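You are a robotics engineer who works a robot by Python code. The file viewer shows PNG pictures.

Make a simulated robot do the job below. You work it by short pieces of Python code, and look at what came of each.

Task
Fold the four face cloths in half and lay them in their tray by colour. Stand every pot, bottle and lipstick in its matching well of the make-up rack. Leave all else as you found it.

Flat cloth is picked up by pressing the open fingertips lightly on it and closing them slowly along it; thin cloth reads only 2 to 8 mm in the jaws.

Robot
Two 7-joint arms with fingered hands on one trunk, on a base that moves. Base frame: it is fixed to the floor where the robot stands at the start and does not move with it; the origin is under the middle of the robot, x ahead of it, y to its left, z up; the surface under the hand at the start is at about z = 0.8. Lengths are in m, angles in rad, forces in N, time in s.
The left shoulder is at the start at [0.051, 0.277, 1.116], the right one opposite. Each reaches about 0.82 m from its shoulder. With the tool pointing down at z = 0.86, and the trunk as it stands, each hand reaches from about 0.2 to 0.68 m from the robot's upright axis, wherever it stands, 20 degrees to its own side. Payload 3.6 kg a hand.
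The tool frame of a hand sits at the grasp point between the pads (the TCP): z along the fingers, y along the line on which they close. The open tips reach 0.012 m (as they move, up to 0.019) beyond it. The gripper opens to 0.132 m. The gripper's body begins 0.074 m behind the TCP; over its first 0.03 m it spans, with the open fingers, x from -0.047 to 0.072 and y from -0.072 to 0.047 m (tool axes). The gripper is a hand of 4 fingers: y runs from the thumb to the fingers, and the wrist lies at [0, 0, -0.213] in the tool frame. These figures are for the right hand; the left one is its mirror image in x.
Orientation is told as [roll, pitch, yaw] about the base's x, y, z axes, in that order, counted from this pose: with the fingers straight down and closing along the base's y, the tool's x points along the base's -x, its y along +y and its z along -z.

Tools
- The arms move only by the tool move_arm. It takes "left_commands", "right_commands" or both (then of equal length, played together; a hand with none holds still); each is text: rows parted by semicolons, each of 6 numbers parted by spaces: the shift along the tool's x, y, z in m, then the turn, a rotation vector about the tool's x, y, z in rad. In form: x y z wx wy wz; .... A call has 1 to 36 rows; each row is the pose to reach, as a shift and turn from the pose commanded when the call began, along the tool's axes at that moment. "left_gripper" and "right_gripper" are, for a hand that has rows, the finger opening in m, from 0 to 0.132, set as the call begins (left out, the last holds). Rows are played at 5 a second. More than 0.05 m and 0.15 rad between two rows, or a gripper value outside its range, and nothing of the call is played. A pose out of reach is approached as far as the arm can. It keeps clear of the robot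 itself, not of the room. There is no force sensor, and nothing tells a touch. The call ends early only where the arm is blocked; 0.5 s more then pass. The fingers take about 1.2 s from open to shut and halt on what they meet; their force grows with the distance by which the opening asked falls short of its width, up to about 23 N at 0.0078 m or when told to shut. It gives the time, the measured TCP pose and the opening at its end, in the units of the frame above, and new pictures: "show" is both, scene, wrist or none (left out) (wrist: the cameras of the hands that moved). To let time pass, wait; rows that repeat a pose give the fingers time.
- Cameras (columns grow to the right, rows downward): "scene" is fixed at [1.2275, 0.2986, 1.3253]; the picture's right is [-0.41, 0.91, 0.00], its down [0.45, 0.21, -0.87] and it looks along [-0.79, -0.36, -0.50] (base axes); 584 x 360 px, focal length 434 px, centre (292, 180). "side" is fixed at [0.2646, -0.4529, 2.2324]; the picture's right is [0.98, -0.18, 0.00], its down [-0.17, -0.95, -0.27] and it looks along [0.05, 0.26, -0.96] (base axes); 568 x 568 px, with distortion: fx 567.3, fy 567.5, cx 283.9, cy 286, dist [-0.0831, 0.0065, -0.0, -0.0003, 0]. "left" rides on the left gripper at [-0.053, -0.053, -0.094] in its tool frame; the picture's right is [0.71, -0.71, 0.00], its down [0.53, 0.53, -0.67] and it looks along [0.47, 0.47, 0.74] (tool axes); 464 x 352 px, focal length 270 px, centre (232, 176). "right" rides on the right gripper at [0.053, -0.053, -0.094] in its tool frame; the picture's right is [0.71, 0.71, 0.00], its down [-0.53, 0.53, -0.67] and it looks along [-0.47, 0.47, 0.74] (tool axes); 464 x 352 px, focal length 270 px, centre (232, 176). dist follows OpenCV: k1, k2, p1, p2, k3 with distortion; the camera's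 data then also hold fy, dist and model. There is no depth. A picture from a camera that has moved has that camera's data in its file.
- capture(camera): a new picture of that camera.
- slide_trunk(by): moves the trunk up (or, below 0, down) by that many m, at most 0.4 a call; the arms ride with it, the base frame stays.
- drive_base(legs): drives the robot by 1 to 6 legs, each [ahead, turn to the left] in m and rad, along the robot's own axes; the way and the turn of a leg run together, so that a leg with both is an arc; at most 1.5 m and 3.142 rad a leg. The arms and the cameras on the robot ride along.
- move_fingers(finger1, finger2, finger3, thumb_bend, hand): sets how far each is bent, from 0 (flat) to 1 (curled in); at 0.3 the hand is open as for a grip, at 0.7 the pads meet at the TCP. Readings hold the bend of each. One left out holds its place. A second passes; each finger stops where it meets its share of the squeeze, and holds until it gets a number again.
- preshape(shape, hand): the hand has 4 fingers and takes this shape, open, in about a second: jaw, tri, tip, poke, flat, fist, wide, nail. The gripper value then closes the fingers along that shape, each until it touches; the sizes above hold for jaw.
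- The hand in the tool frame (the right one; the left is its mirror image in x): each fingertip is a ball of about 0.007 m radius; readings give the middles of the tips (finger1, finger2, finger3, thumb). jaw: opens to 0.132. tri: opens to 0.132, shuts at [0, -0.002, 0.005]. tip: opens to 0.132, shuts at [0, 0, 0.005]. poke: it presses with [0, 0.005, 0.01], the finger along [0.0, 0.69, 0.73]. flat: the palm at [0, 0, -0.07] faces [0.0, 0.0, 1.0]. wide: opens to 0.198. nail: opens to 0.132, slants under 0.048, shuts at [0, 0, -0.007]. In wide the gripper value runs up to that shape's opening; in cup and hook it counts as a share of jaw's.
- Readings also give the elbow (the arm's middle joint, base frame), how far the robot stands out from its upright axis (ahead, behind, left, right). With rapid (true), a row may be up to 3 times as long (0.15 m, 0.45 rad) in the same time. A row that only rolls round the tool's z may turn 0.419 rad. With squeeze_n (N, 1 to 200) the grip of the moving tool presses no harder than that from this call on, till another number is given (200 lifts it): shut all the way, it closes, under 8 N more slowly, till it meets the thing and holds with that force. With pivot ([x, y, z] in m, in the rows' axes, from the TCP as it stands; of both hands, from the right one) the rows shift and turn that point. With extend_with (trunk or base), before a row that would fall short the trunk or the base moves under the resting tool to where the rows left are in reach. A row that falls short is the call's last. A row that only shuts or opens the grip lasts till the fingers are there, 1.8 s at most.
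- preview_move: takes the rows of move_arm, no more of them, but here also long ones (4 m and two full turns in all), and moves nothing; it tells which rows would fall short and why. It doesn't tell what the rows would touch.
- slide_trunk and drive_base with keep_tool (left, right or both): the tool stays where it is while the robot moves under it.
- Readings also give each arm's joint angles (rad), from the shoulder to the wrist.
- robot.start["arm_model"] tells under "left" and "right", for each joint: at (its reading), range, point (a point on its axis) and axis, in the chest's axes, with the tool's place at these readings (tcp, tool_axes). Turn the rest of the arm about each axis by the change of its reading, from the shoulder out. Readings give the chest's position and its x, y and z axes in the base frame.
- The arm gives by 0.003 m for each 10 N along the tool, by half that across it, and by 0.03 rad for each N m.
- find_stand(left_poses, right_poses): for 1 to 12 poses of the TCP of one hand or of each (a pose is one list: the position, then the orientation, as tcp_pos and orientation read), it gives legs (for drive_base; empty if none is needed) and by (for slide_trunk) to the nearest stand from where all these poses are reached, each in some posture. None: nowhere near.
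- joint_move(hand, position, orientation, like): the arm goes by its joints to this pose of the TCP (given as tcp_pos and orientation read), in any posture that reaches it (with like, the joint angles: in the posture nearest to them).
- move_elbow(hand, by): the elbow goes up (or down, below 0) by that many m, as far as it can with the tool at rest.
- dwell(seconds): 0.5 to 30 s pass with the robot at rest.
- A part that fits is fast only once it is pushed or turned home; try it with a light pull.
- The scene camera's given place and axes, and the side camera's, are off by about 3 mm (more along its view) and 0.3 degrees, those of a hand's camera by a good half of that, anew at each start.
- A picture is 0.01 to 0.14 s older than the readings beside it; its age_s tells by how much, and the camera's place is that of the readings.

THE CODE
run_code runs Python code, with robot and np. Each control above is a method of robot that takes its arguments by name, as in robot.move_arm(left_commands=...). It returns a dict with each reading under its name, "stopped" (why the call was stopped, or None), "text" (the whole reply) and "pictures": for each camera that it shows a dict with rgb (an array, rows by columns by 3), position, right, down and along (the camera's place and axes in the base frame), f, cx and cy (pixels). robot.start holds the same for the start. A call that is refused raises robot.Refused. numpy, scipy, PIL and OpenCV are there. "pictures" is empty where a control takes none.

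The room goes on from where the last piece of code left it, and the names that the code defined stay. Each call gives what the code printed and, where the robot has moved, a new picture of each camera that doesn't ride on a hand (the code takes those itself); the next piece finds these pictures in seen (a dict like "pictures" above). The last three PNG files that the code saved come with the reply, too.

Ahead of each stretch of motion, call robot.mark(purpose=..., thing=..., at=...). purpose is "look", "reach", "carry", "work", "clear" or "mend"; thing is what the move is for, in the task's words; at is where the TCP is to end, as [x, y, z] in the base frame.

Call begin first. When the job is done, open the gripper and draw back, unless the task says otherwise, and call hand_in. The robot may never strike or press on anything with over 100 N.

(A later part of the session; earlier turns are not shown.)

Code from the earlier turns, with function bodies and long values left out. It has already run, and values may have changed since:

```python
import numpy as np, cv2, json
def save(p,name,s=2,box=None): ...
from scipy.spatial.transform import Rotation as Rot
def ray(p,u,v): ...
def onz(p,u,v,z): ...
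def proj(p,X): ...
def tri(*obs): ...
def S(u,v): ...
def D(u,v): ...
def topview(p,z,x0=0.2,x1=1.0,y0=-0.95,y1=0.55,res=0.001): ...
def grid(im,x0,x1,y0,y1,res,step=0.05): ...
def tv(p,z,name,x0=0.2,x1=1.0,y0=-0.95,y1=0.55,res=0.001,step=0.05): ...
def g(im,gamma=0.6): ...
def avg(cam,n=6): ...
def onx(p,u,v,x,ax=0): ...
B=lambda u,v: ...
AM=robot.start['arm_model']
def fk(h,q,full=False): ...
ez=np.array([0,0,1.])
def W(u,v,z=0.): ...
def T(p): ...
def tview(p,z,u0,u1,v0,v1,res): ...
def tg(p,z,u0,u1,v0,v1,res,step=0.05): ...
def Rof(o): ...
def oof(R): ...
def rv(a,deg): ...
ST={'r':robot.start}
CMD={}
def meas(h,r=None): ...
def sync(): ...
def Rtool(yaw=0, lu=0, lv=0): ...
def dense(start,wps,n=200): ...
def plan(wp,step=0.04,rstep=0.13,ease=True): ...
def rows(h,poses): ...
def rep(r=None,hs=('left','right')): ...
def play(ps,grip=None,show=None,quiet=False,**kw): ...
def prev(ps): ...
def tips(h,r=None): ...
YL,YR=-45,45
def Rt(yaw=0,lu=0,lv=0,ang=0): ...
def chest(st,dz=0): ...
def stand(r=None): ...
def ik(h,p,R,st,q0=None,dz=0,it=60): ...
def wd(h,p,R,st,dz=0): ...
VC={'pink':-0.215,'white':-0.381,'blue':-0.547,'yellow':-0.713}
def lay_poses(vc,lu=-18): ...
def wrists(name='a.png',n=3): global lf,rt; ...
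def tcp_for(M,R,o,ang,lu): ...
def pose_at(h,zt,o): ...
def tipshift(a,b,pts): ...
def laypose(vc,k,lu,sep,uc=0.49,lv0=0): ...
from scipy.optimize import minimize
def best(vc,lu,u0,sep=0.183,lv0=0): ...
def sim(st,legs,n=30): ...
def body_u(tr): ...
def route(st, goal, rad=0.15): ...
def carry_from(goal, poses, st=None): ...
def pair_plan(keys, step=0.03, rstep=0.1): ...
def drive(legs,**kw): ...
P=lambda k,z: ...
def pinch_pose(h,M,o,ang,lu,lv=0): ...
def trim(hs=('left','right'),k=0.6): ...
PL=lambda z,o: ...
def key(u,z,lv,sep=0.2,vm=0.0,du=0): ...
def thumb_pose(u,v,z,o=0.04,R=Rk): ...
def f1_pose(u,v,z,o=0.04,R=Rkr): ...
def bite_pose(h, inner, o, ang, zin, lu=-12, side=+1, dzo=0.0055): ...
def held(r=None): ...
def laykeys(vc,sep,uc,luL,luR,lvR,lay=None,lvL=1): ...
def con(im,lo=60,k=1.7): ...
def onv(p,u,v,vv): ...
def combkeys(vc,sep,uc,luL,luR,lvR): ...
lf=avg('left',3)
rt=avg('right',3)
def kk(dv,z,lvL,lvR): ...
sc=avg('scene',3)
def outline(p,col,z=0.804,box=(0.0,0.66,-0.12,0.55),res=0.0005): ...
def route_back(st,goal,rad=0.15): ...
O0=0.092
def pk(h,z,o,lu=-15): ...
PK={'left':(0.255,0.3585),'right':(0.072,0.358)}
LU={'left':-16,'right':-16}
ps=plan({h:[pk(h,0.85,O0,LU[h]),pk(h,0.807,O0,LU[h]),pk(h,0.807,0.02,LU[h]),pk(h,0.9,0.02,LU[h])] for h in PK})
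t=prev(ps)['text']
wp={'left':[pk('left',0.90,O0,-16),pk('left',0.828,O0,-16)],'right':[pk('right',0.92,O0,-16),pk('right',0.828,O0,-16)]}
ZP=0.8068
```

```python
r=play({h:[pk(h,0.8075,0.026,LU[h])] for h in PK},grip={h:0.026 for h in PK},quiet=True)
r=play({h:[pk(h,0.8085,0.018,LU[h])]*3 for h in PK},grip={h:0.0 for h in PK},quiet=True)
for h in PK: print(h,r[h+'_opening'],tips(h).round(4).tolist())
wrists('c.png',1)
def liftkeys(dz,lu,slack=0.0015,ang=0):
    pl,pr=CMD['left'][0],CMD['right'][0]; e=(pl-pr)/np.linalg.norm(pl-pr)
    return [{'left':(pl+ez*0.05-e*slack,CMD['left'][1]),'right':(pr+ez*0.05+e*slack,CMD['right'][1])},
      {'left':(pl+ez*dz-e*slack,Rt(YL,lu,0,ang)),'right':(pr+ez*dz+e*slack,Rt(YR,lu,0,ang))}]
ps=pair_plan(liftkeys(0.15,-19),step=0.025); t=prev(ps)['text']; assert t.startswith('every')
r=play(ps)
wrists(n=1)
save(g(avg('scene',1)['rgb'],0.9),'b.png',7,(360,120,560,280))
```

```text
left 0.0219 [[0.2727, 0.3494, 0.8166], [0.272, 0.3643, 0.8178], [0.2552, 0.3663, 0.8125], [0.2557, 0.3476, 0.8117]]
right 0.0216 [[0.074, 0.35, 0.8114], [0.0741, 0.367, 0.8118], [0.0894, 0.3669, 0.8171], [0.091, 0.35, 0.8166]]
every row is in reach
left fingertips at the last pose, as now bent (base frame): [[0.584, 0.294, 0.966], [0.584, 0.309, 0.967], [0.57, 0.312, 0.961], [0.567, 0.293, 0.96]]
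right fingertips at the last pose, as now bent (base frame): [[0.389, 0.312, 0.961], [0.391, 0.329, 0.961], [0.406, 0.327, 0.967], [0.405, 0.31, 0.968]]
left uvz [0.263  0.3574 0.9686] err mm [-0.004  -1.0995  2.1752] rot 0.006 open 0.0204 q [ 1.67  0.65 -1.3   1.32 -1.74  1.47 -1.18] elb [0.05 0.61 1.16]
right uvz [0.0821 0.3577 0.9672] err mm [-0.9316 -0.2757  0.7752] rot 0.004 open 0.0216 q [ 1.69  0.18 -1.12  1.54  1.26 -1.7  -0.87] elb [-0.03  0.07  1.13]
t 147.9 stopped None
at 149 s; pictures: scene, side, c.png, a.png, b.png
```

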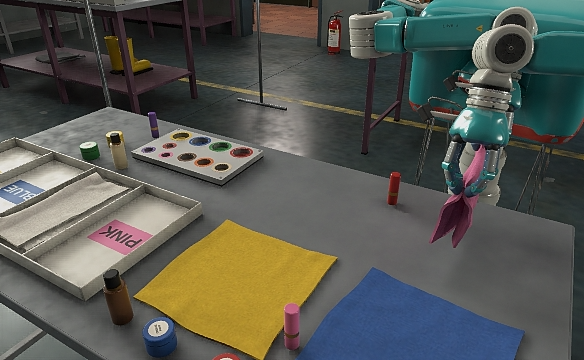

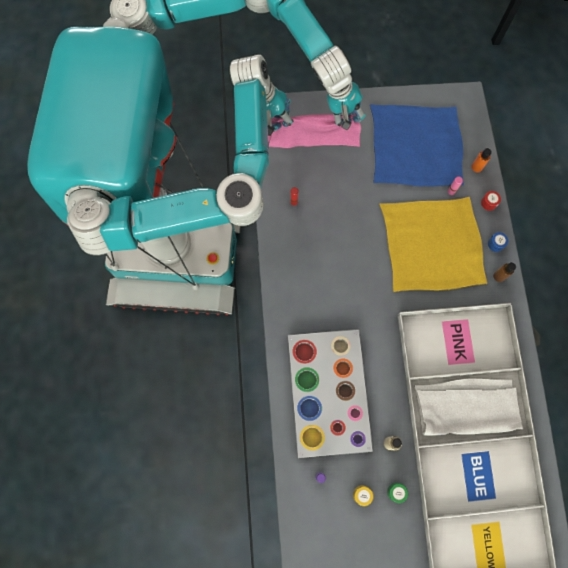

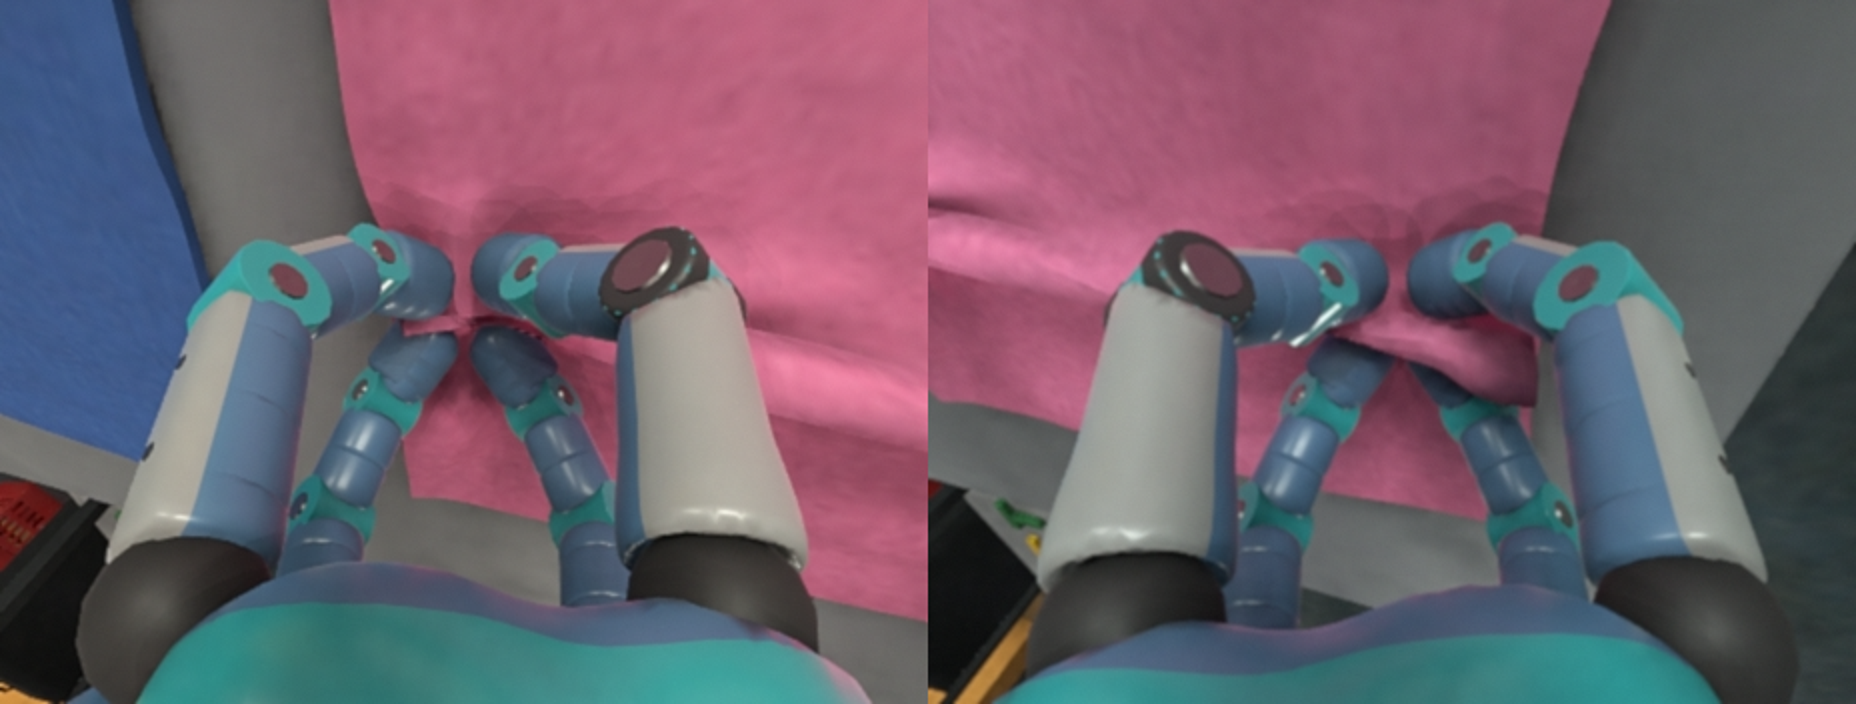

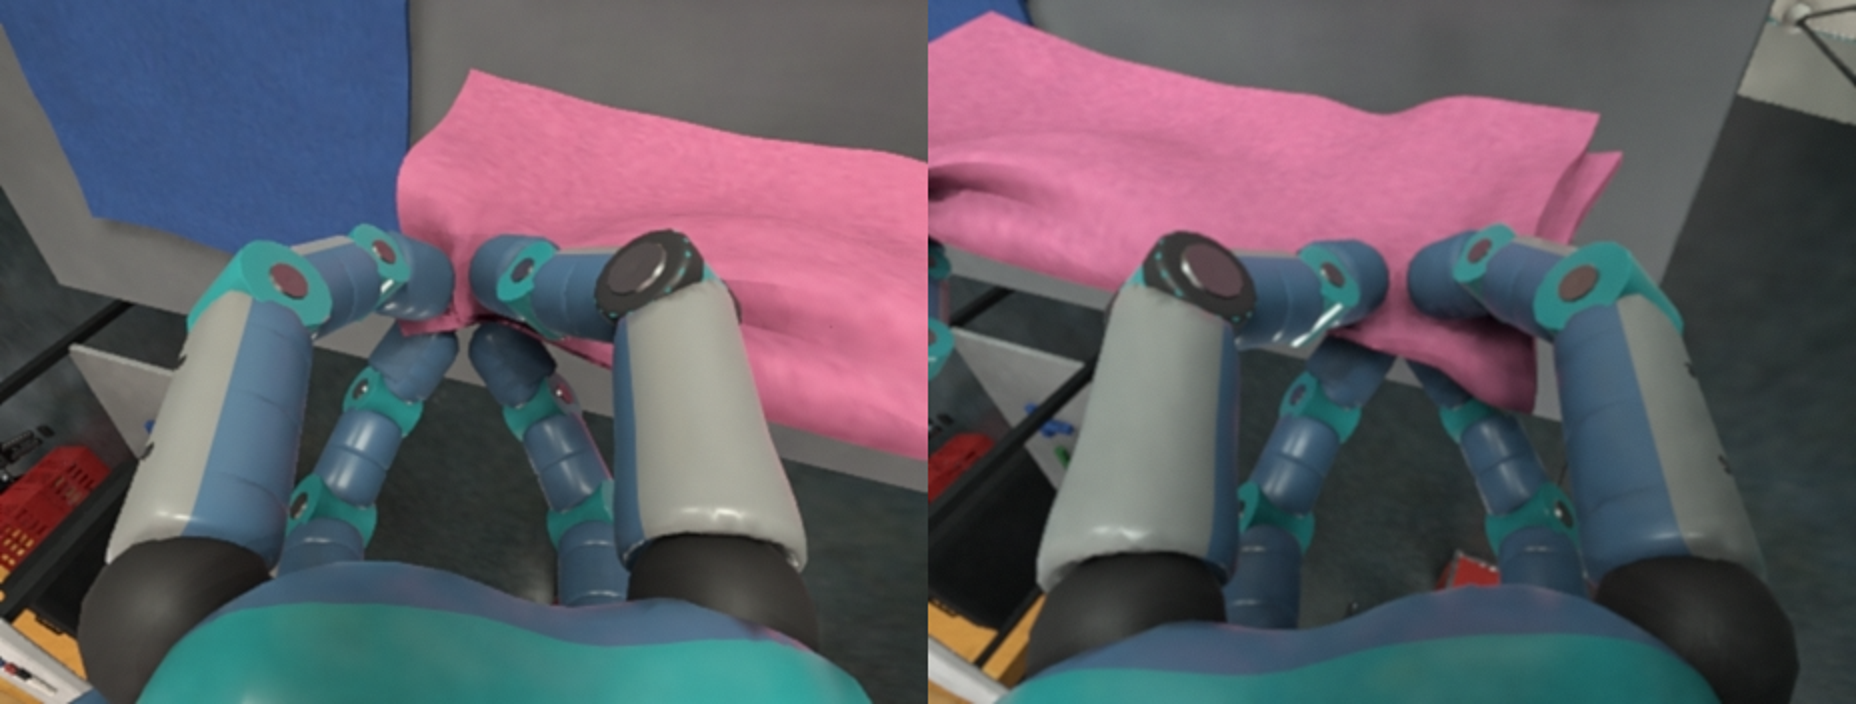

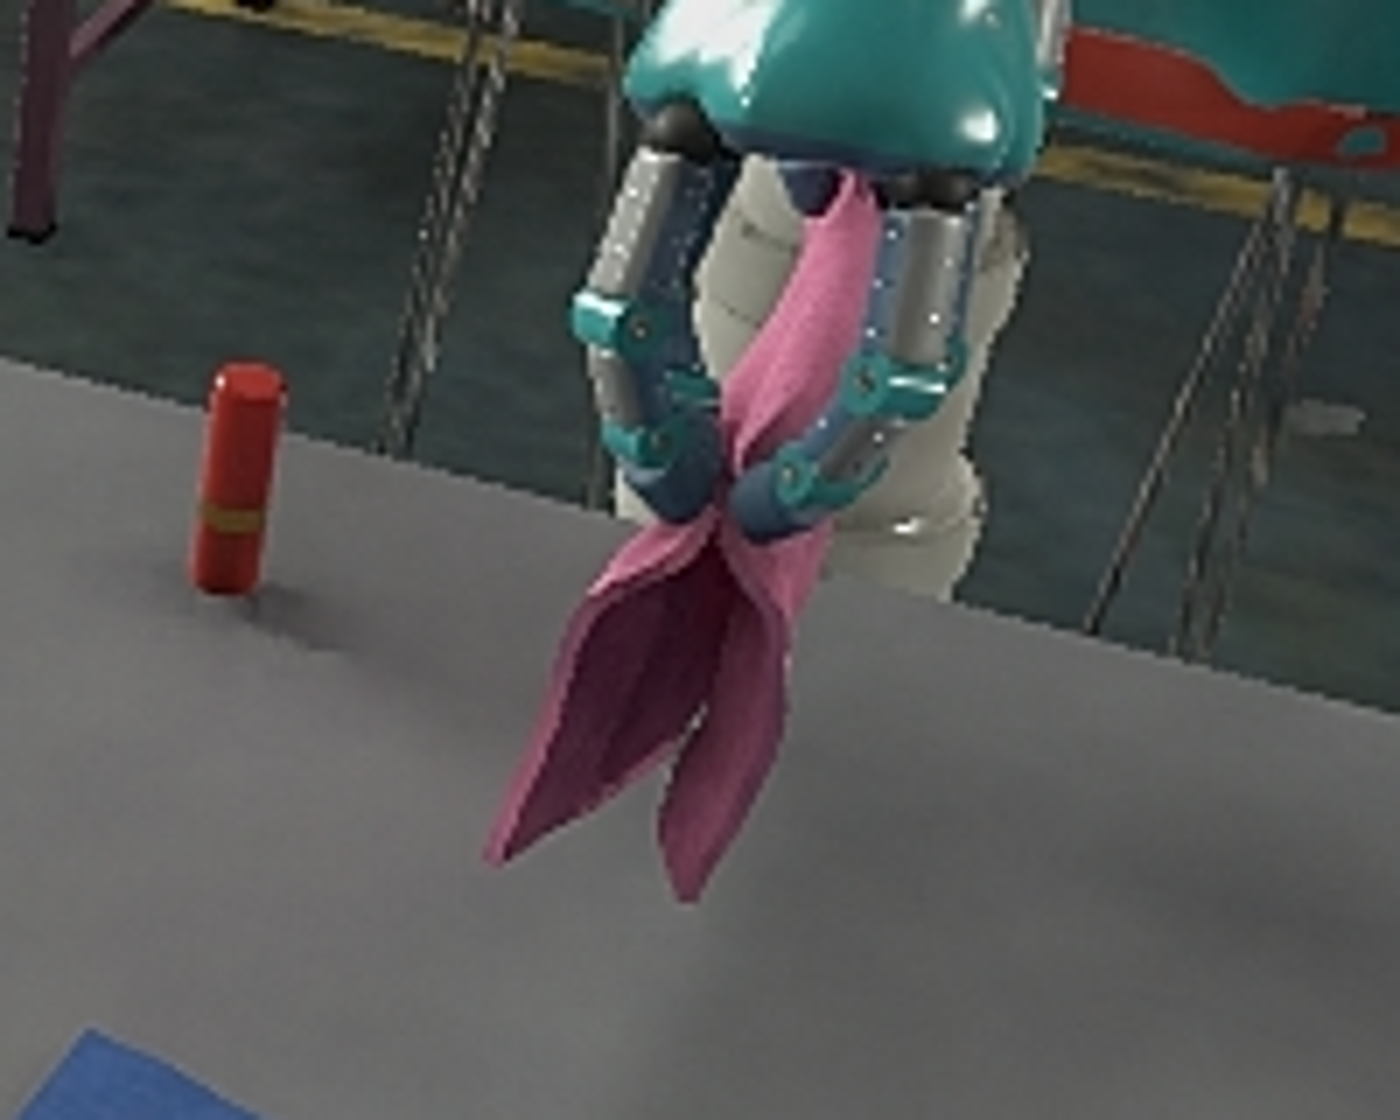

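```python
SH={h:np.array(AM[h]['point'][1]) for h in ('left','right')}
def margins(h,p,R,st):
    c,Rc=chest(st); w=Rc.T@(p-0.213*R[:,2]-c)-SH[h]; d=np.linalg.norm(w)
    al=np.degrees(np.arccos(np.clip((0.312**2+d*d-0.293**2)/(2*0.312*d),-1,1)))
    az=np.degrees(np.arctan2(w[1],w[0]))*(1 if h=='right' else -1)
    return 0.590-d,(19-(az-al))*0.004
def lean_for(h,p,st,lu0,lv0,ang=0,wu=1.0):
    yaw=YL if h=='left' else YR
    def f(x):
        m=margins(h,p,Rt(yaw,x[0],x[1],ang),st); return wu*(x[0]-lu0)**2+0.5*(x[1]-lv0)**2+sum((min(0,k)*3000)**2 for k in m)
    o=minimize(f,[lu0,lv0],method='Nelder-Mead',options={'xatol':0.2,'fatol':0.5}); return o.x,o.fun
COMBB=[(0.11,0.955,0),(0.106,0.928,0),(0.072,0.912,-3),(0.045,0.893,-5),(0.01,0.870,-8),(-0.018,0.852,-10),(-0.036,0.839,-10),(-0.042,0.832,-10)]
def stand_cost(st,vc,sep,uc,side=1,keys=None,pr=False):
    c=0
    for dv,z,lv in keys or [COMBB[0],COMBB[3],COMBB[-1]]:
        for h,u in (('left',uc+sep/2),('right',uc-sep/2)):
            x,f=lean_for(h,W(u,vc+side*dv,z),st,-20,side*lv); c+=f
            if pr: print(h,dv,x.round(0),end=' | ')
    if pr: print()
    return c
trim(k=0.5); sep=float(np.linalg.norm(CMD['left'][0]-CMD['right'][0])); print(sep)
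for hd in (-14,-19,-24):
    for dv0 in (0.04,0.08,0.12):
        print(hd,dv0,round(stand_cost((-0.12,VC['pink']+dv0,hd),VC['pink'],sep,0.493)),end='; ')
```

```text
0.18046515791031048
-14 0.04 9143; -14 0.08 1186; -14 0.12 987; -19 0.04 712; -19 0.08 5291; -19 0.12 895; -24 0.04 227785; -24 0.08 16590; -24 0.12 3043;
at 149 s; pictures: none, as the robot has not moved
```

```python
import inspect
print(COMBB)
print(stand(), held())
print({h:(T(CMD[h][0]),) for h in CMD})
```

```text
[(0.11, 0.955, 0), (0.106, 0.928, 0), (0.072, 0.912, -3), (0.045, 0.893, -5), (0.01, 0.87, -8), (-0.018, 0.852, -10), (-0.036, 0.839, -10), (-0.042, 0.832, -10)]
[-0.3499  0.3274 -8.4521] True
{'left': (array([0.263 , 0.3579, 0.9675]),), 'right': (array([0.0825, 0.3579, 0.9668]),)}
at 149 s; pictures: none, as the robot has not moved
```

```python
save(robot.capture(camera='scene')['pictures']['scene'],'a.png',2)
save(robot.capture(camera='side')['pictures']['side'],'b.png',2)
sep=0.1805
for st in [(-0.12,VC['pink']+0.10,-16),(-0.12,VC['pink']+0.08,-14),(-0.12,VC['pink']+0.04,-19),(-0.12,VC['pink']+0.06,-22),(-0.12,VC['pink']+0.10,-22)]:
    print(st, round(stand_cost(np.array(st),VC['pink'],sep,0.492,pr=True)))
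```

```text
left 0.11 [-20.   0.] | right 0.11 [-39.  -0.] | left 0.045 [-23.  -4.] | right 0.045 [-20.  -5.] | left -0.042 [-33.  14.] | right -0.042 [-20. -10.] | 
(-0.12, -0.11499999999999999, -16) 900
left 0.11 [-20.   0.] | right 0.11 [-44.  -0.] | left 0.045 [-23.  -4.] | right 0.045 [-20.  -5.] | left -0.042 [-33.  12.] | right -0.042 [-20. -10.] | 
(-0.12, -0.135, -14) 1160
left 0.11 [-20.   0.] | right 0.11 [-15.   0.] | left 0.045 [-20.  -5.] | right 0.045 [-23. -14.] | left -0.042 [-25.  -3.] | right -0.042 [-20. -10.] | 
(-0.12, -0.175, -19) 181572
left 0.11 [-20.   0.] | right 0.11 [-66.  -0.] | left 0.045 [-20.  -5.] | right 0.045 [-24. -15.] | left -0.042 [-24.  -3.] | right -0.042 [-20. -10.] | 
(-0.12, -0.155, -22) 21797
left 0.11 [-20.   0.] | right 0.11 [-61.  -0.] | left 0.045 [-20.  -5.] | right 0.045 [-20.  -6.] | left -0.042 [-28.   4.] | right -0.042 [-20. -10.] | 
(-0.12, -0.11499999999999999, -22) 4529
at 150 s; pictures: a.png, b.png
```

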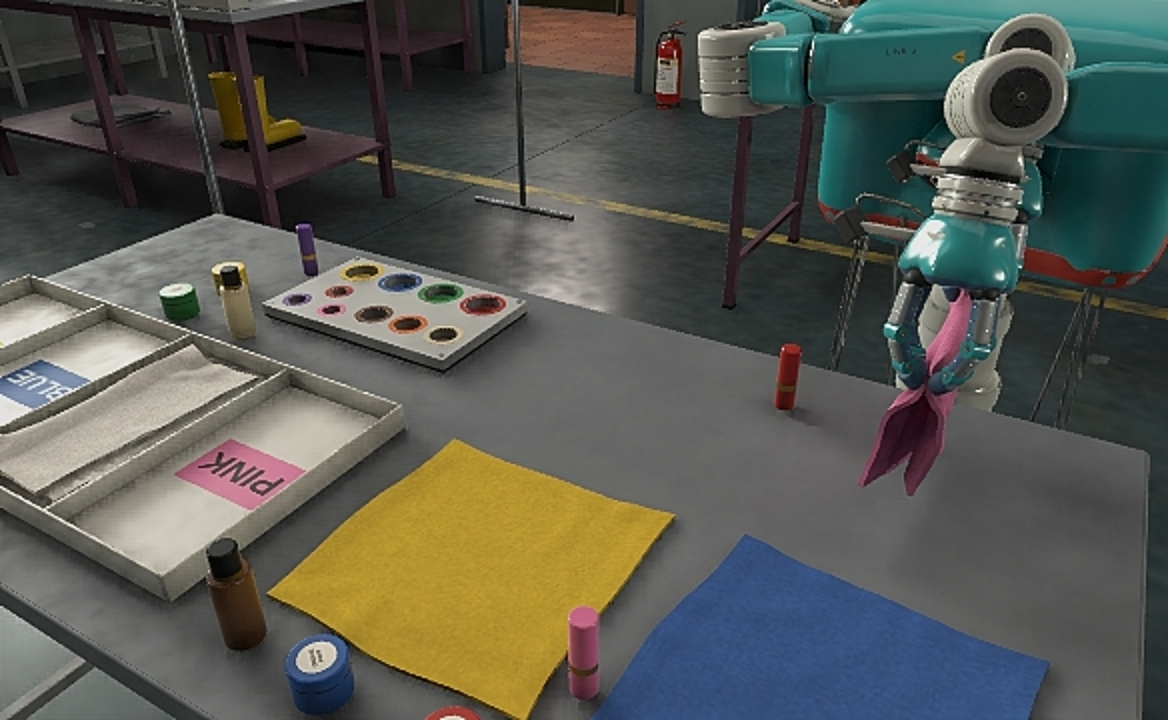

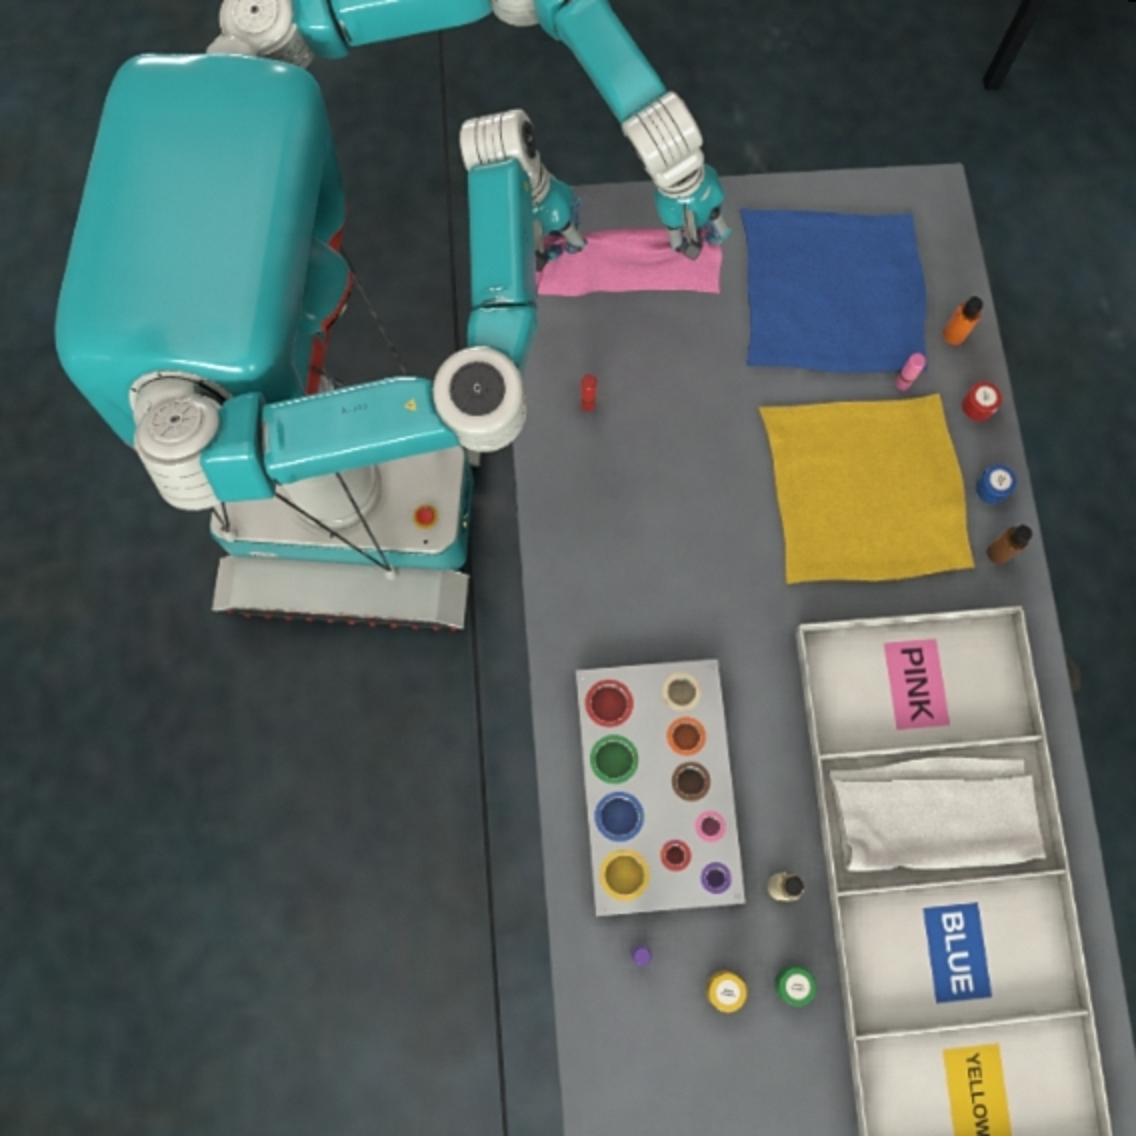

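```python
goal=np.array([-0.125,VC['pink']+0.10,-16.])
want=laypose(VC['pink'],(0.07,1.025,0),-22,sep,0.492)
cp=carry_from(goal,want)
print({h:T(cp[h][0]).round(3) for h in cp})
st=stand()
for h in cp: print(h,margins(h,*cp[h],st))
ps=pair_plan([cp],0.03); print(len(ps['left'])); prev(ps)
lg=route(st,goal,0.15); print(np.round(lg,3)); S=sim(st,lg); print(S[::10].round(3))
```

```text
{'left': array([0.355, 0.391, 1.025]), 'right': array([0.176, 0.367, 1.025])}
left (np.float64(0.0029579884903910836), np.float64(0.0763944558953899))
right (np.float64(0.03666024555095704), np.float64(-0.008502900496206394))
5
every row is in reach
left fingertips at the last pose, as now bent (base frame): [[0.679, 0.318, 1.025], [0.678, 0.333, 1.025], [0.663, 0.335, 1.018], [0.664, 0.316, 1.018]]
right fingertips at the last pose, as now bent (base frame): [[0.485, 0.311, 1.019], [0.484, 0.328, 1.019], [0.498, 0.327, 1.026], [0.501, 0.311, 1.027]]
[[ 0.    -1.079]
 [ 0.371  0.   ]
 [ 0.142  0.947]]
[[ -0.35    0.327 -10.513]
 [ -0.35    0.327 -31.124]
 [ -0.35    0.327 -51.735]
 [ -0.346   0.316 -70.284]
 [ -0.304   0.199 -70.284]
 [ -0.262   0.083 -70.284]
 [ -0.223  -0.026 -68.475]
 [ -0.199  -0.066 -50.38 ]
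 [ -0.164  -0.098 -32.285]]
at 150 s; pictures: scene, side
```

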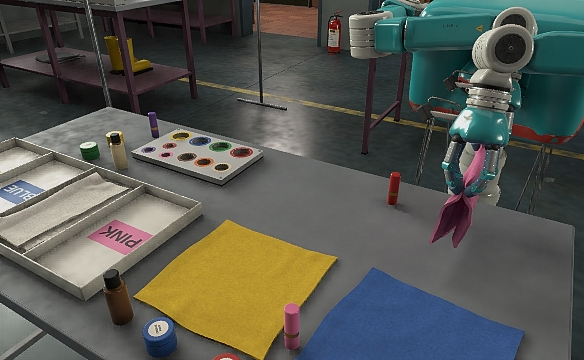

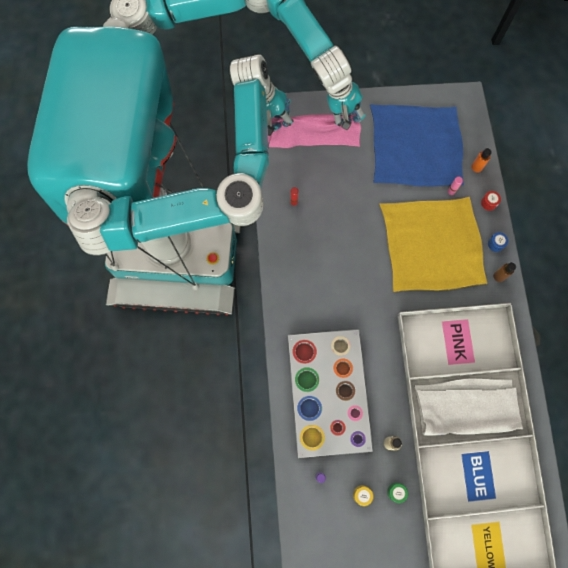

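```python
def finish(st,goal):
    # straight then arc, from the present heading
    h0,h1=np.radians(st[2]),np.radians(goal[2]); t=h1-h0
    A=np.array([[np.cos(h0),(np.sin(h1)-np.sin(h0))/t],[np.sin(h0),-(np.cos(h1)-np.cos(h0))/t]])
    L,a=np.linalg.solve(A,np.array(goal[:2])-st[:2]); return [[float(L),0.],[float(a),float(t)]]
robot.mark(purpose='carry',thing='pink face cloth',at=[float(x) for x in W(0.582,VC['pink']+0.07,1.025)])
play(ps,quiet=True); print(ST['r']['left_opening'],ST['r']['right_opening'])
assert held()
drive([lg[0]])
assert held()
l2=finish(stand(),goal); print(np.round(l2,3)); print(sim(stand(),l2)[::10].round(3))
```

```text
0.0202 0.0215
stand [ -0.2971   0.3385 -70.3315] stopped None t 154.7 chest [0.0216, 0.3305, 1.0941]
[[0.467 0.   ]
 [0.021 0.948]]
[[ -0.292   0.324 -70.331]
 [ -0.24    0.177 -70.331]
 [ -0.187   0.031 -70.331]
 [ -0.14   -0.102 -68.52 ]
 [ -0.136  -0.108 -50.41 ]
 [ -0.131  -0.112 -32.299]]
at 155 s; pictures: scene, side
```

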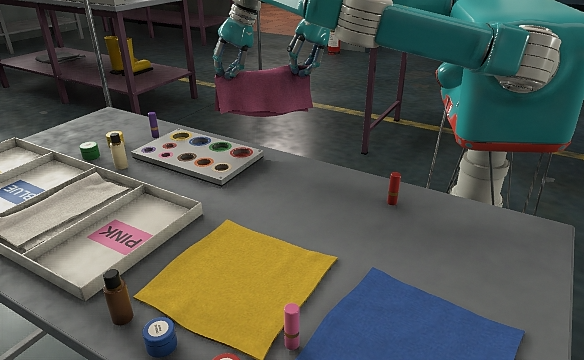

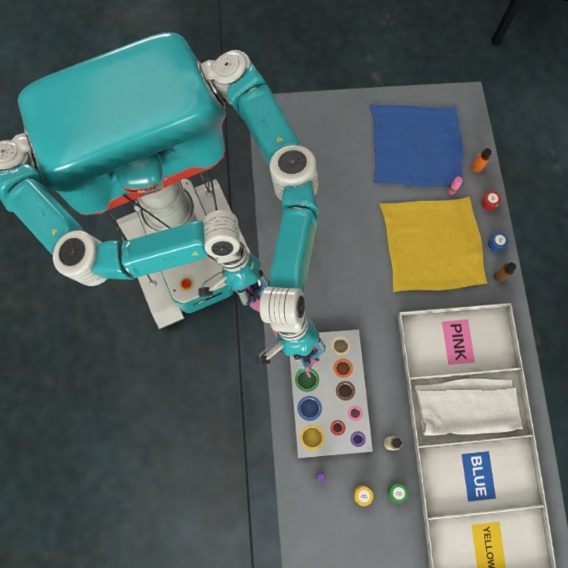

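```python
from scipy.optimize import fsolve
def two_arcs(st,goal,rad=0.15,x0=(0.35,0.)):
    def legs(x): 
        t3=np.radians(goal[2]-st[2])-x[1]; return [[float(x[0]),float(x[1])],[float(abs(t3)*rad),float(t3)]]
    x=fsolve(lambda x: sim(st,legs(x))[-1,:2]-np.array(goal[:2]),x0); return legs(x)
g2=goal+np.array([-0.015,0.02,0])
l2=two_arcs(stand(),g2,0.10); print(np.round(l2,3)); print(sim(stand(),l2)[::10].round(3))
drive([l2[0]])
assert held()
st=stand(); 
for a in (0.06,0.1,0.14): print(a,sim(st,[[a,np.radians(goal[2]-st[2])]])[-1].round(3))
```

```text
[[ 0.362 -0.208]
 [ 0.116  1.156]]
[[ -0.293   0.327 -70.729]
 [ -0.257   0.212 -74.703]
 [ -0.23    0.095 -78.677]
 [ -0.211  -0.016 -80.045]
 [ -0.197  -0.052 -57.961]
 [ -0.171  -0.08  -35.876]]
stand [ -0.2087  -0.0046 -81.9052] stopped None t 161.0 chest [0.073, -0.0279, 1.0929]
0.06 [ -0.171  -0.047 -16.   ]
0.1 [ -0.147  -0.076 -16.   ]
0.14 [ -0.122  -0.105 -16.   ]
at 161 s; pictures: scene, side
```

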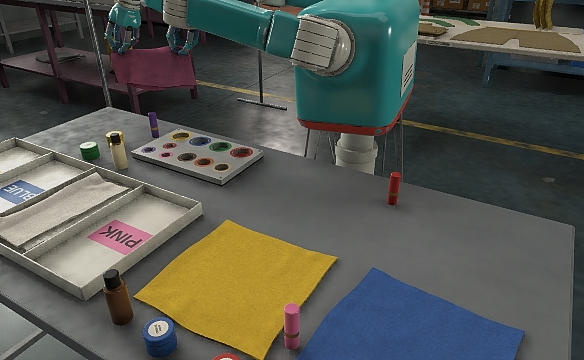

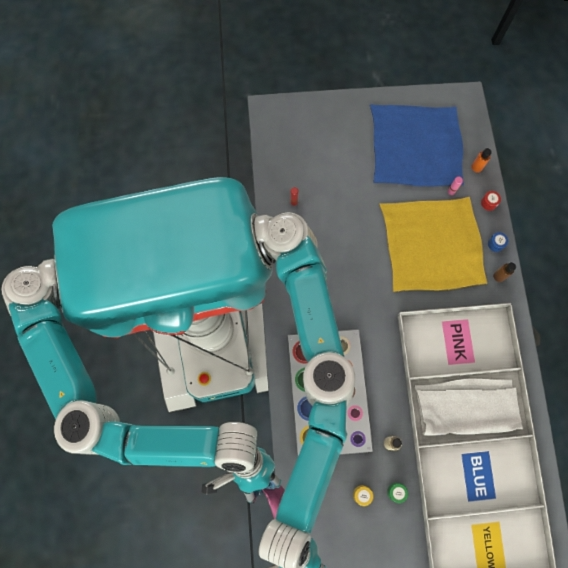

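```python
drive([[0.115,float(np.radians(goal[2]-st[2]))]])
print(held(),{h:T(CMD[h][0]).round(3) for h in CMD})
print(stand_cost(stand(),VC['pink'],sep,0.492,keys=COMBB,pr=True))
save(robot.capture(camera='scene')['pictures']['scene'],'a.png',2)
```

```text
stand [ -0.1479  -0.1412 -16.9318] stopped None t 168.1 chest [0.1305, -0.1624, 1.0945]
True {'left': array([ 0.557, -0.182,  1.026]), 'right': array([ 0.377, -0.18 ,  1.027])}
left 0.11 [-20.   0.] | right 0.11 [-63.  -0.] | left 0.106 [-20.   0.] | right 0.106 [-60.  -0.] | left 0.072 [-20.  -3.] | right 0.072 [-24. -13.] | left 0.045 [-25.  -4.] | right 0.045 [-21.  -7.] | left 0.01 [-28.   2.] | right 0.01 [-20.  -8.] | left -0.018 [-32.   7.] | right -0.018 [-20. -10.] | left -0.036 [-34.  12.] | right -0.036 [-20. -10.] | left -0.042 [-35.  14.] | right -0.042 [-20. -10.] | 
12139.822121553767
at 168 s; pictures: scene, side, a.png
```

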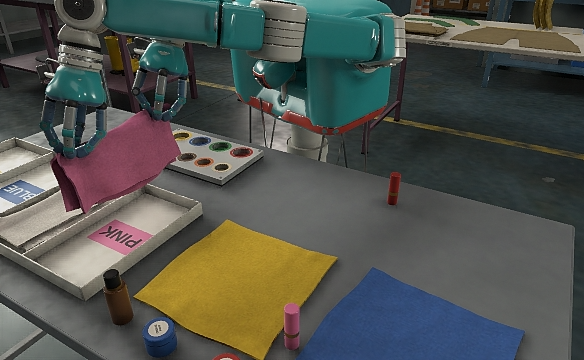

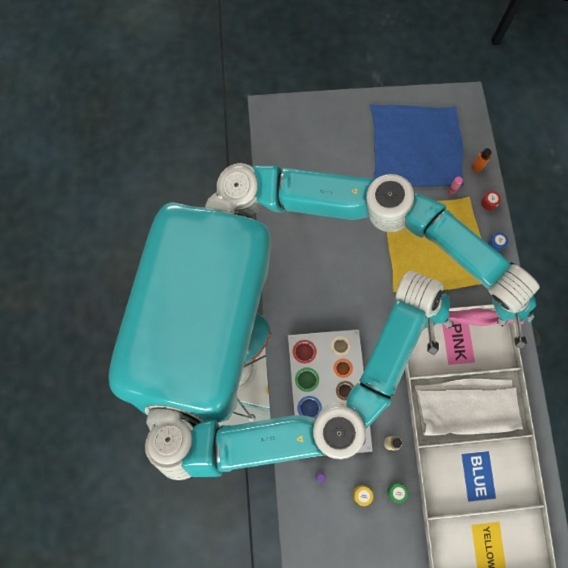

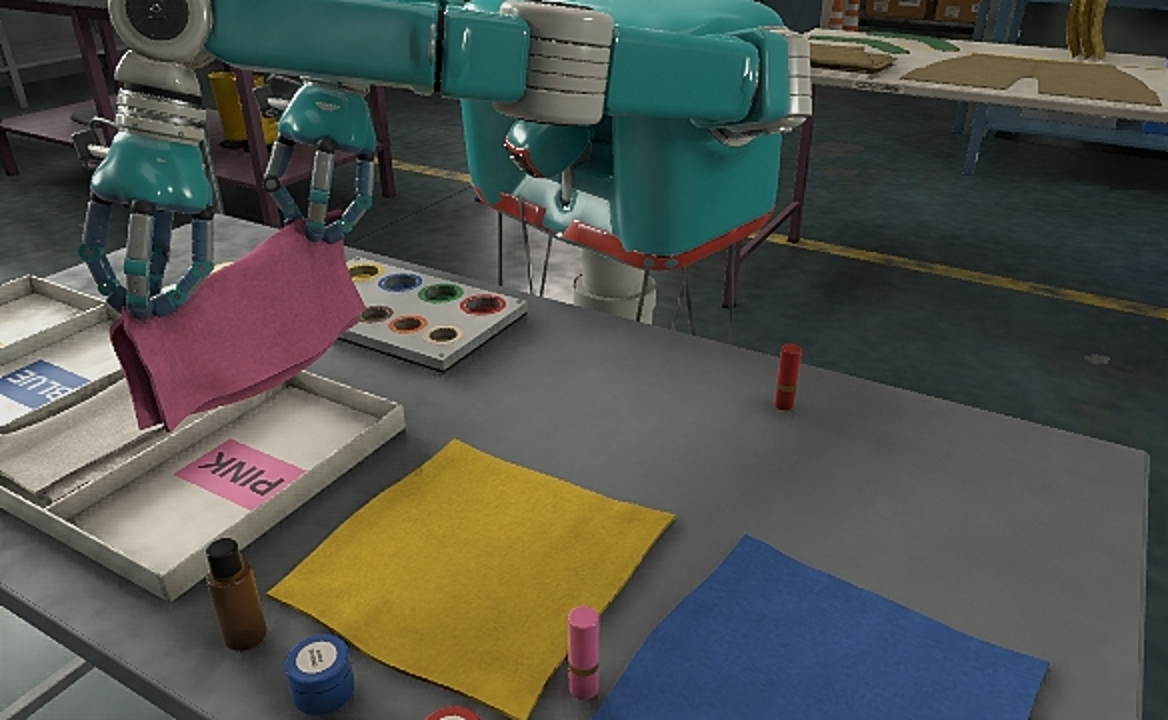

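```python
def lean_for(h,p,st,lu0,lv0,ang=0,wu=1.0):
    yaw=YL if h=='left' else YR
    def f(x):
        m=margins(h,p,Rt(yaw,x[0],x[1],ang),st); return wu*(x[0]-lu0)**2+0.5*(x[1]-lv0)**2+sum((min(0,k)*3000)**2 for k in m)
    x0=np.array([lu0,lv0],float)
    o=minimize(f,x0,method='Nelder-Mead',options={'xatol':0.2,'fatol':0.5,'initial_simplex':[x0,x0+[-6,0],x0+[0,6]]}); return o.x,o.fun
st=stand(); vc=VC['pink']; uc=0.492
def layk(vc,k,sep,uc,side=1,lu=-22,pr=True):
    dv,z,lv=k; out={}
    for h,u in (('left',uc+sep/2),('right',uc-sep/2)):
        p=W(u,vc+side*dv,z); x,f=lean_for(h,p,stand(),lu,side*lv); out[h]=(p,Rt(YL if h=='left' else YR,x[0],x[1]))
        if pr: print(h,dv,z,x.round(0),end=' | ')
    if pr: print()
    return out
K=[layk(vc,k,sep,uc) for k in [(0.095,0.975,-8),(0.102,0.93,-12)]+COMBB[2:]]
ps=pair_plan(K[:2],0.03); prev(ps)
ps2=pair_plan(K,0.02); print(len(ps2['left'])); prev(ps2)
wrists('w.png',3)
```

```text
left 0.095 0.975 [-22.  -8.] | right 0.095 0.975 [-26. -20.] | 
left 0.102 0.93 [-22. -12.] | right 0.102 0.93 [-25. -21.] | 
left 0.072 0.912 [-22.  -3.] | right 0.072 0.912 [-25. -12.] | 
left 0.045 0.893 [-24.  -2.] | right 0.045 0.893 [-23.  -6.] | 
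left 0.01 0.87 [-29.   1.] | right 0.01 0.87 [-22.  -8.] | 
left -0.018 0.852 [-33.   6.] | right -0.018 0.852 [-22. -10.] | 
left -0.036 0.839 [-35.  11.] | right -0.036 0.839 [-22. -10.] | 
left -0.042 0.832 [-35.  13.] | right -0.042 0.832 [-22. -10.] | 
every row is in reach
left fingertips at the last pose, as now bent (base frame): [[0.854, -0.205, 0.929], [0.855, -0.192, 0.933], [0.843, -0.19, 0.929], [0.84, -0.204, 0.924]]
right fingertips at the last pose, as now bent (base frame): [[0.661, -0.185, 0.921], [0.663, -0.17, 0.926], [0.676, -0.175, 0.933], [0.676, -0.189, 0.928]]
17
every row is in reach
left fingertips at the last pose, as now bent (base frame): [[0.841, -0.348, 0.836], [0.841, -0.335, 0.833], [0.83, -0.335, 0.827], [0.827, -0.35, 0.828]]
right fingertips at the last pose, as now bent (base frame): [[0.646, -0.33, 0.825], [0.649, -0.314, 0.827], [0.662, -0.317, 0.833], [0.662, -0.333, 0.831]]
at 173 s; pictures: scene, side, w.png
```

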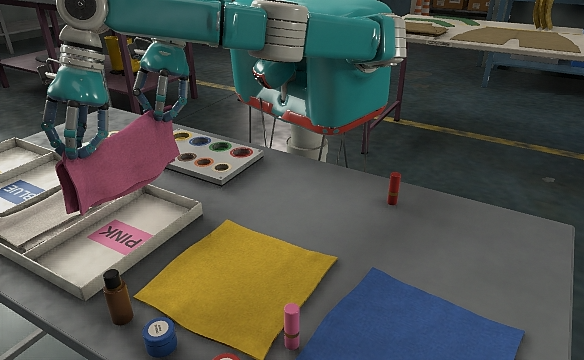

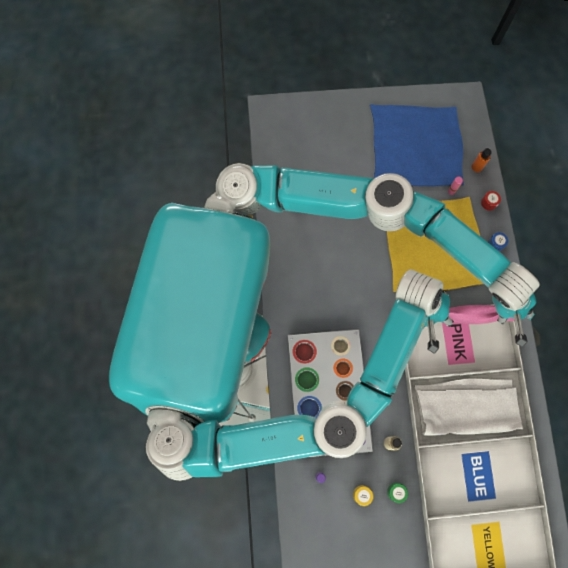

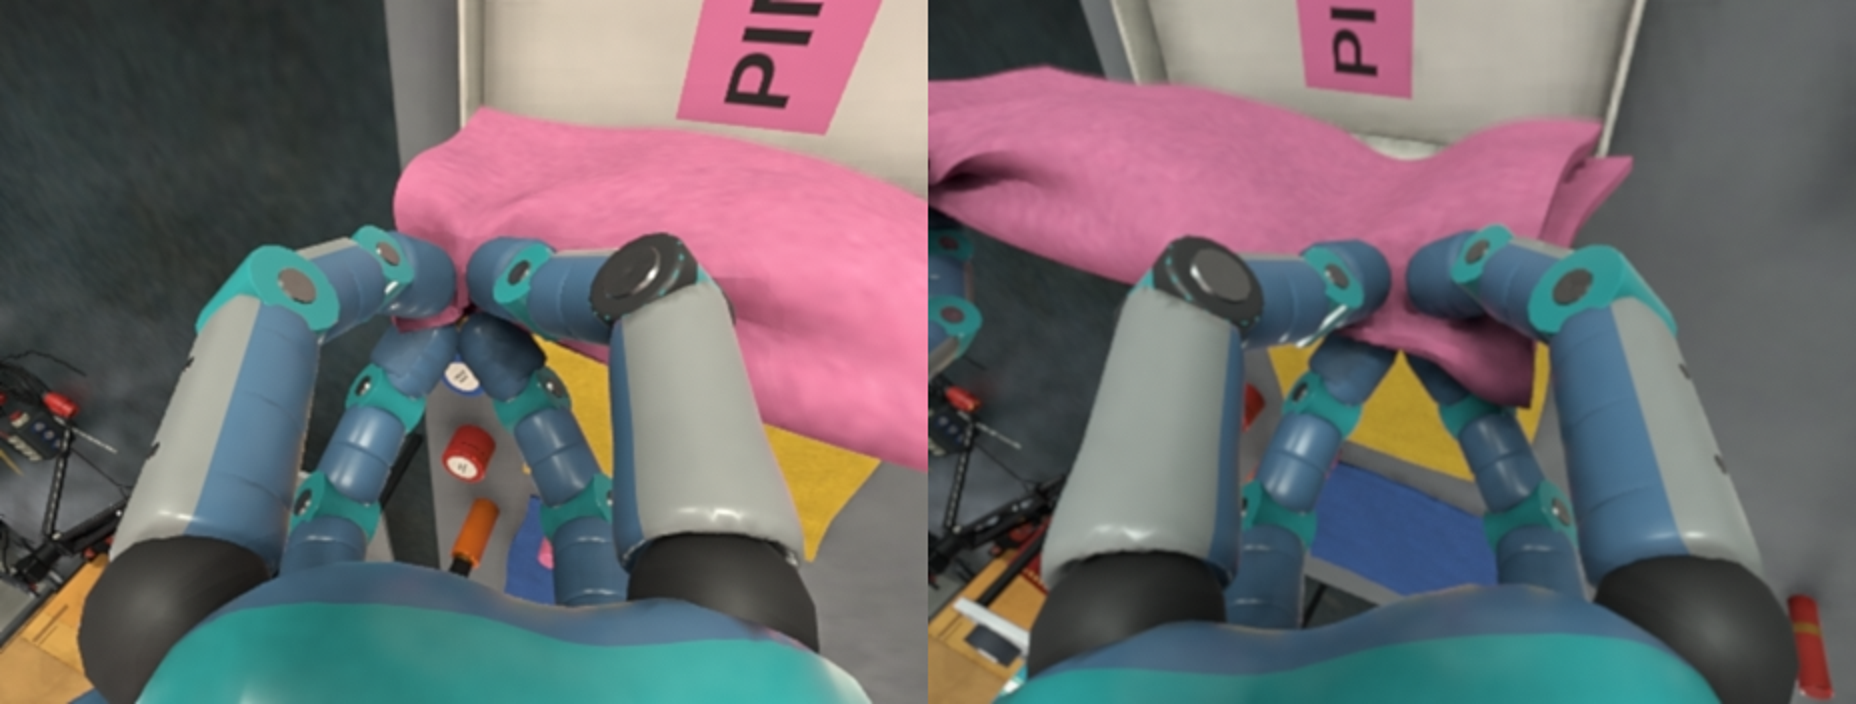

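```python
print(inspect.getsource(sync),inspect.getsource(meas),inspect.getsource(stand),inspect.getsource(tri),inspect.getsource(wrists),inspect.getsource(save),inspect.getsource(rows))
r=robot.capture(camera='scene'); print(r['text'])
print({h:T(CMD[h][0]).round(4) for h in CMD})
print(T(np.array(r['left_tcp_pos'])),T(np.array(r['right_tcp_pos'])))
sc=avg('scene',4); save(sc,'a.png',6,(20,90,220,260))
```

```text
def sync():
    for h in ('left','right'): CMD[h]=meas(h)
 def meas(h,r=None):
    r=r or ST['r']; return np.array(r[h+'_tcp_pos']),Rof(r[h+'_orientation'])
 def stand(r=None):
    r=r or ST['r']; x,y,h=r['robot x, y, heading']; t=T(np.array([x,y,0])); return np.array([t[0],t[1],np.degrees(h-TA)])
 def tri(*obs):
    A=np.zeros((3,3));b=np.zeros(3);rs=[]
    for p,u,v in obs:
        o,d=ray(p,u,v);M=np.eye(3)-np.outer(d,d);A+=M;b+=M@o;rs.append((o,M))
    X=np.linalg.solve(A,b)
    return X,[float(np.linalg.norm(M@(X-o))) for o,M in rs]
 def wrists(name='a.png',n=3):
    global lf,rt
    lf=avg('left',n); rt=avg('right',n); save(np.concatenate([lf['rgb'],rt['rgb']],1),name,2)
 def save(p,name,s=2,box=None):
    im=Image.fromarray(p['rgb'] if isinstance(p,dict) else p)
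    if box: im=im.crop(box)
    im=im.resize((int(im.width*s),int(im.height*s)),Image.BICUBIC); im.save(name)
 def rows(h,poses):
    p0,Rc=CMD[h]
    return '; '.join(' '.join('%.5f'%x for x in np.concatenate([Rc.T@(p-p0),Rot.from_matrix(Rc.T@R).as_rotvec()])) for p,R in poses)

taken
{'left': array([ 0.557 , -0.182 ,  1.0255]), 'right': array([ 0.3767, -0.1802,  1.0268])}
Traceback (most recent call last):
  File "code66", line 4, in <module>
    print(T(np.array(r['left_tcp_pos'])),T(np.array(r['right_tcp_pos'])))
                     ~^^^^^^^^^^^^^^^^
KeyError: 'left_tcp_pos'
at 173 s; pictures: none, as the robot has not moved
```

```python
print(list(r.keys()))
def campose(h,p):
    sx=1 if h=='right' else -1
    Bt=np.array([[0.7071,sx*0.7071,0],[-sx*0.53,0.53,-0.67],[-sx*0.47,0.47,0.74]]).T
    Bw=np.array([p['right'],p['down'],p['along']]).T
    U,_,Vt=np.linalg.svd(Bw@Bt.T); R=U@Vt
    return np.array(p['position'])-R@np.array([sx*0.053,-0.053,-0.094]),R
for h,p in (('left',lf),('right',rt)):
    q,R=campose(h,p); print(h,T(q).round(4),T(CMD[h][0]).round(4),np.degrees(Rot.from_matrix(R@CMD[h][1].T).as_rotvec()).round(2))
sc=avg('scene',4); save(sc,'a.png',6,(20,90,220,260))
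```

```text
['stopped', 'text', 'taken', 'pictures']
left [ 0.5556 -0.1828  1.027 ] [ 0.557  -0.182   1.0255] [ 0.15 -0.13  0.09]
right [ 0.3777 -0.1799  1.0254] [ 0.3767 -0.1802  1.0268] [0.09 0.03 0.19]
at 173 s; pictures: a.png
```

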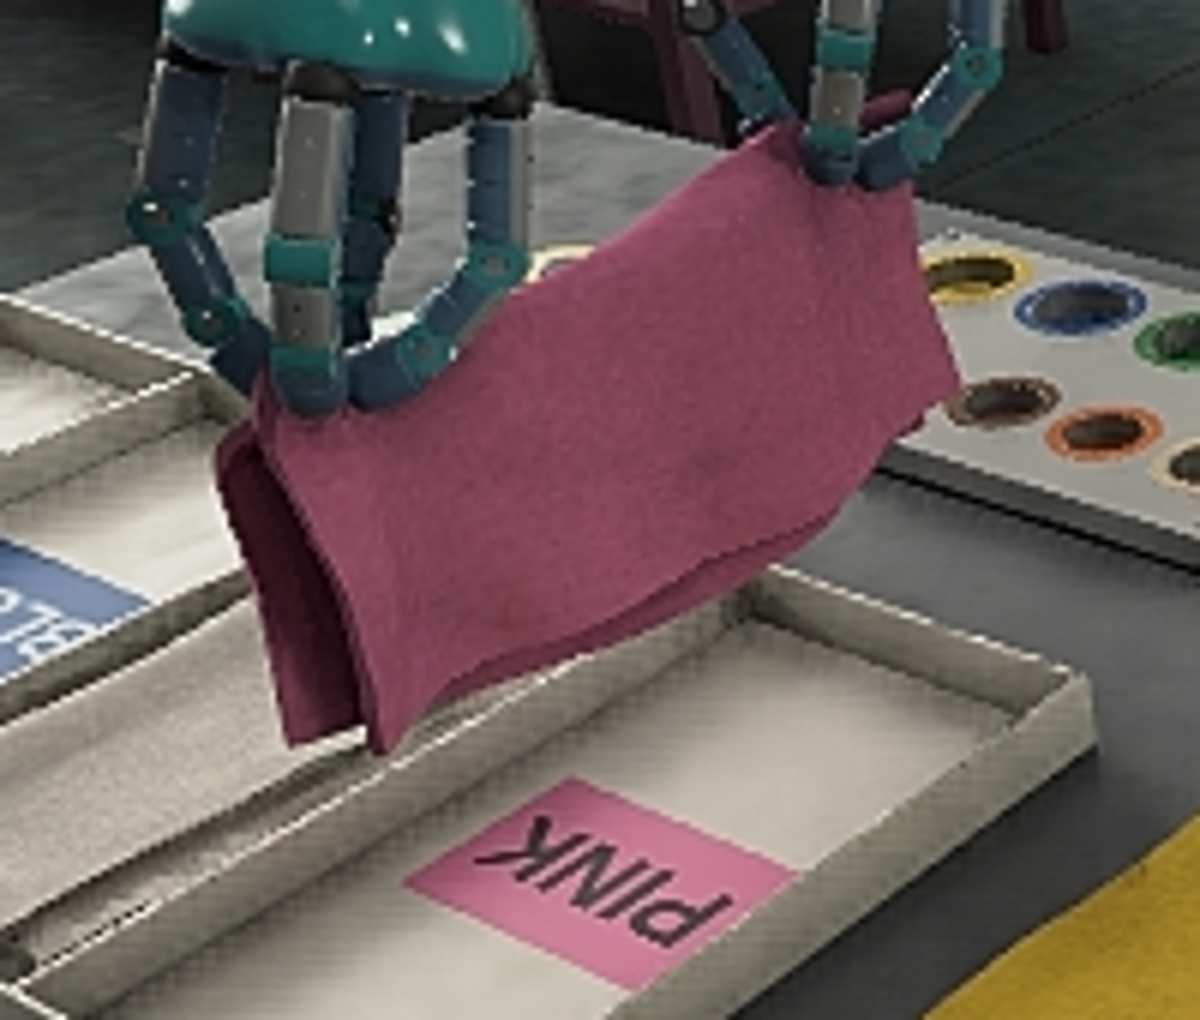

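```python
for obs in [((sc,68.3,214.2),(lf,241,54)),((sc,173.7,160.8),(rt,335,60.5)),((sc,180,154.2),(rt,352,78.5))]:
    X,e=tri(*obs); print(T(X).round(4),np.round(e,4))
print(T(onv(sc,83.5,215.7,-0.175)) if 1 else '')
```

```text
[ 0.5885 -0.1923  0.9242] [0.0018 0.0018]
[ 0.3475 -0.1909  0.9146] [0.0011 0.0011]
[ 0.3342 -0.1845  0.9254] [0.0013 0.0013]
[ 0.3059 -0.1173  0.9179]
at 173 s; pictures: none, as the robot has not moved
```

```python
K=[layk(vc,k,sep,uc) for k in [(0.097,0.975,-8),(0.102,0.927,-12),(0.072,0.910,-6)]+COMBB[3:]]
ps=pair_plan(K[:2],0.03)
robot.mark(purpose='carry',thing='pink face cloth',at=[float(x) for x in K[-1]['left'][0]])
play(ps); print(held())
wrists('w.png',2); sc=avg('scene',3); save(sc,'a.png',5,(20,130,260,340))
```

```text
left 0.097 0.975 [-22.  -8.] | right 0.097 0.975 [-26. -20.] | 
left 0.102 0.927 [-22. -12.] | right 0.102 0.927 [-25. -21.] | 
left 0.072 0.91 [-22.  -6.] | right 0.072 0.91 [-24. -12.] | 
left 0.045 0.893 [-24.  -2.] | right 0.045 0.893 [-23.  -6.] | 
left 0.01 0.87 [-29.   1.] | right 0.01 0.87 [-22.  -8.] | 
left -0.018 0.852 [-33.   6.] | right -0.018 0.852 [-22. -10.] | 
left -0.036 0.839 [-35.  11.] | right -0.036 0.839 [-22. -10.] | 
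left -0.042 0.832 [-35.  13.] | right -0.042 0.832 [-22. -10.] | 
left uvz [ 0.5813 -0.1129  0.9286] err mm [-0.9716  0.083   1.6   ] rot 0.008 open 0.0164 q [ 1.64  0.52 -1.44  0.76 -1.84  1.42 -1.5 ] elb [0.29 0.04 1.13]
right uvz [ 0.4021 -0.1139  0.9267] err mm [ 0.3419 -0.9187 -0.3   ] rot 0.005 open 0.018 q [ 1.55  0.03 -1.05  1.08  1.12 -1.18 -1.25] elb [ 0.13 -0.41  1.07]
t 174.8 stopped None
True
at 176 s; pictures: scene, side, w.png, a.png
```

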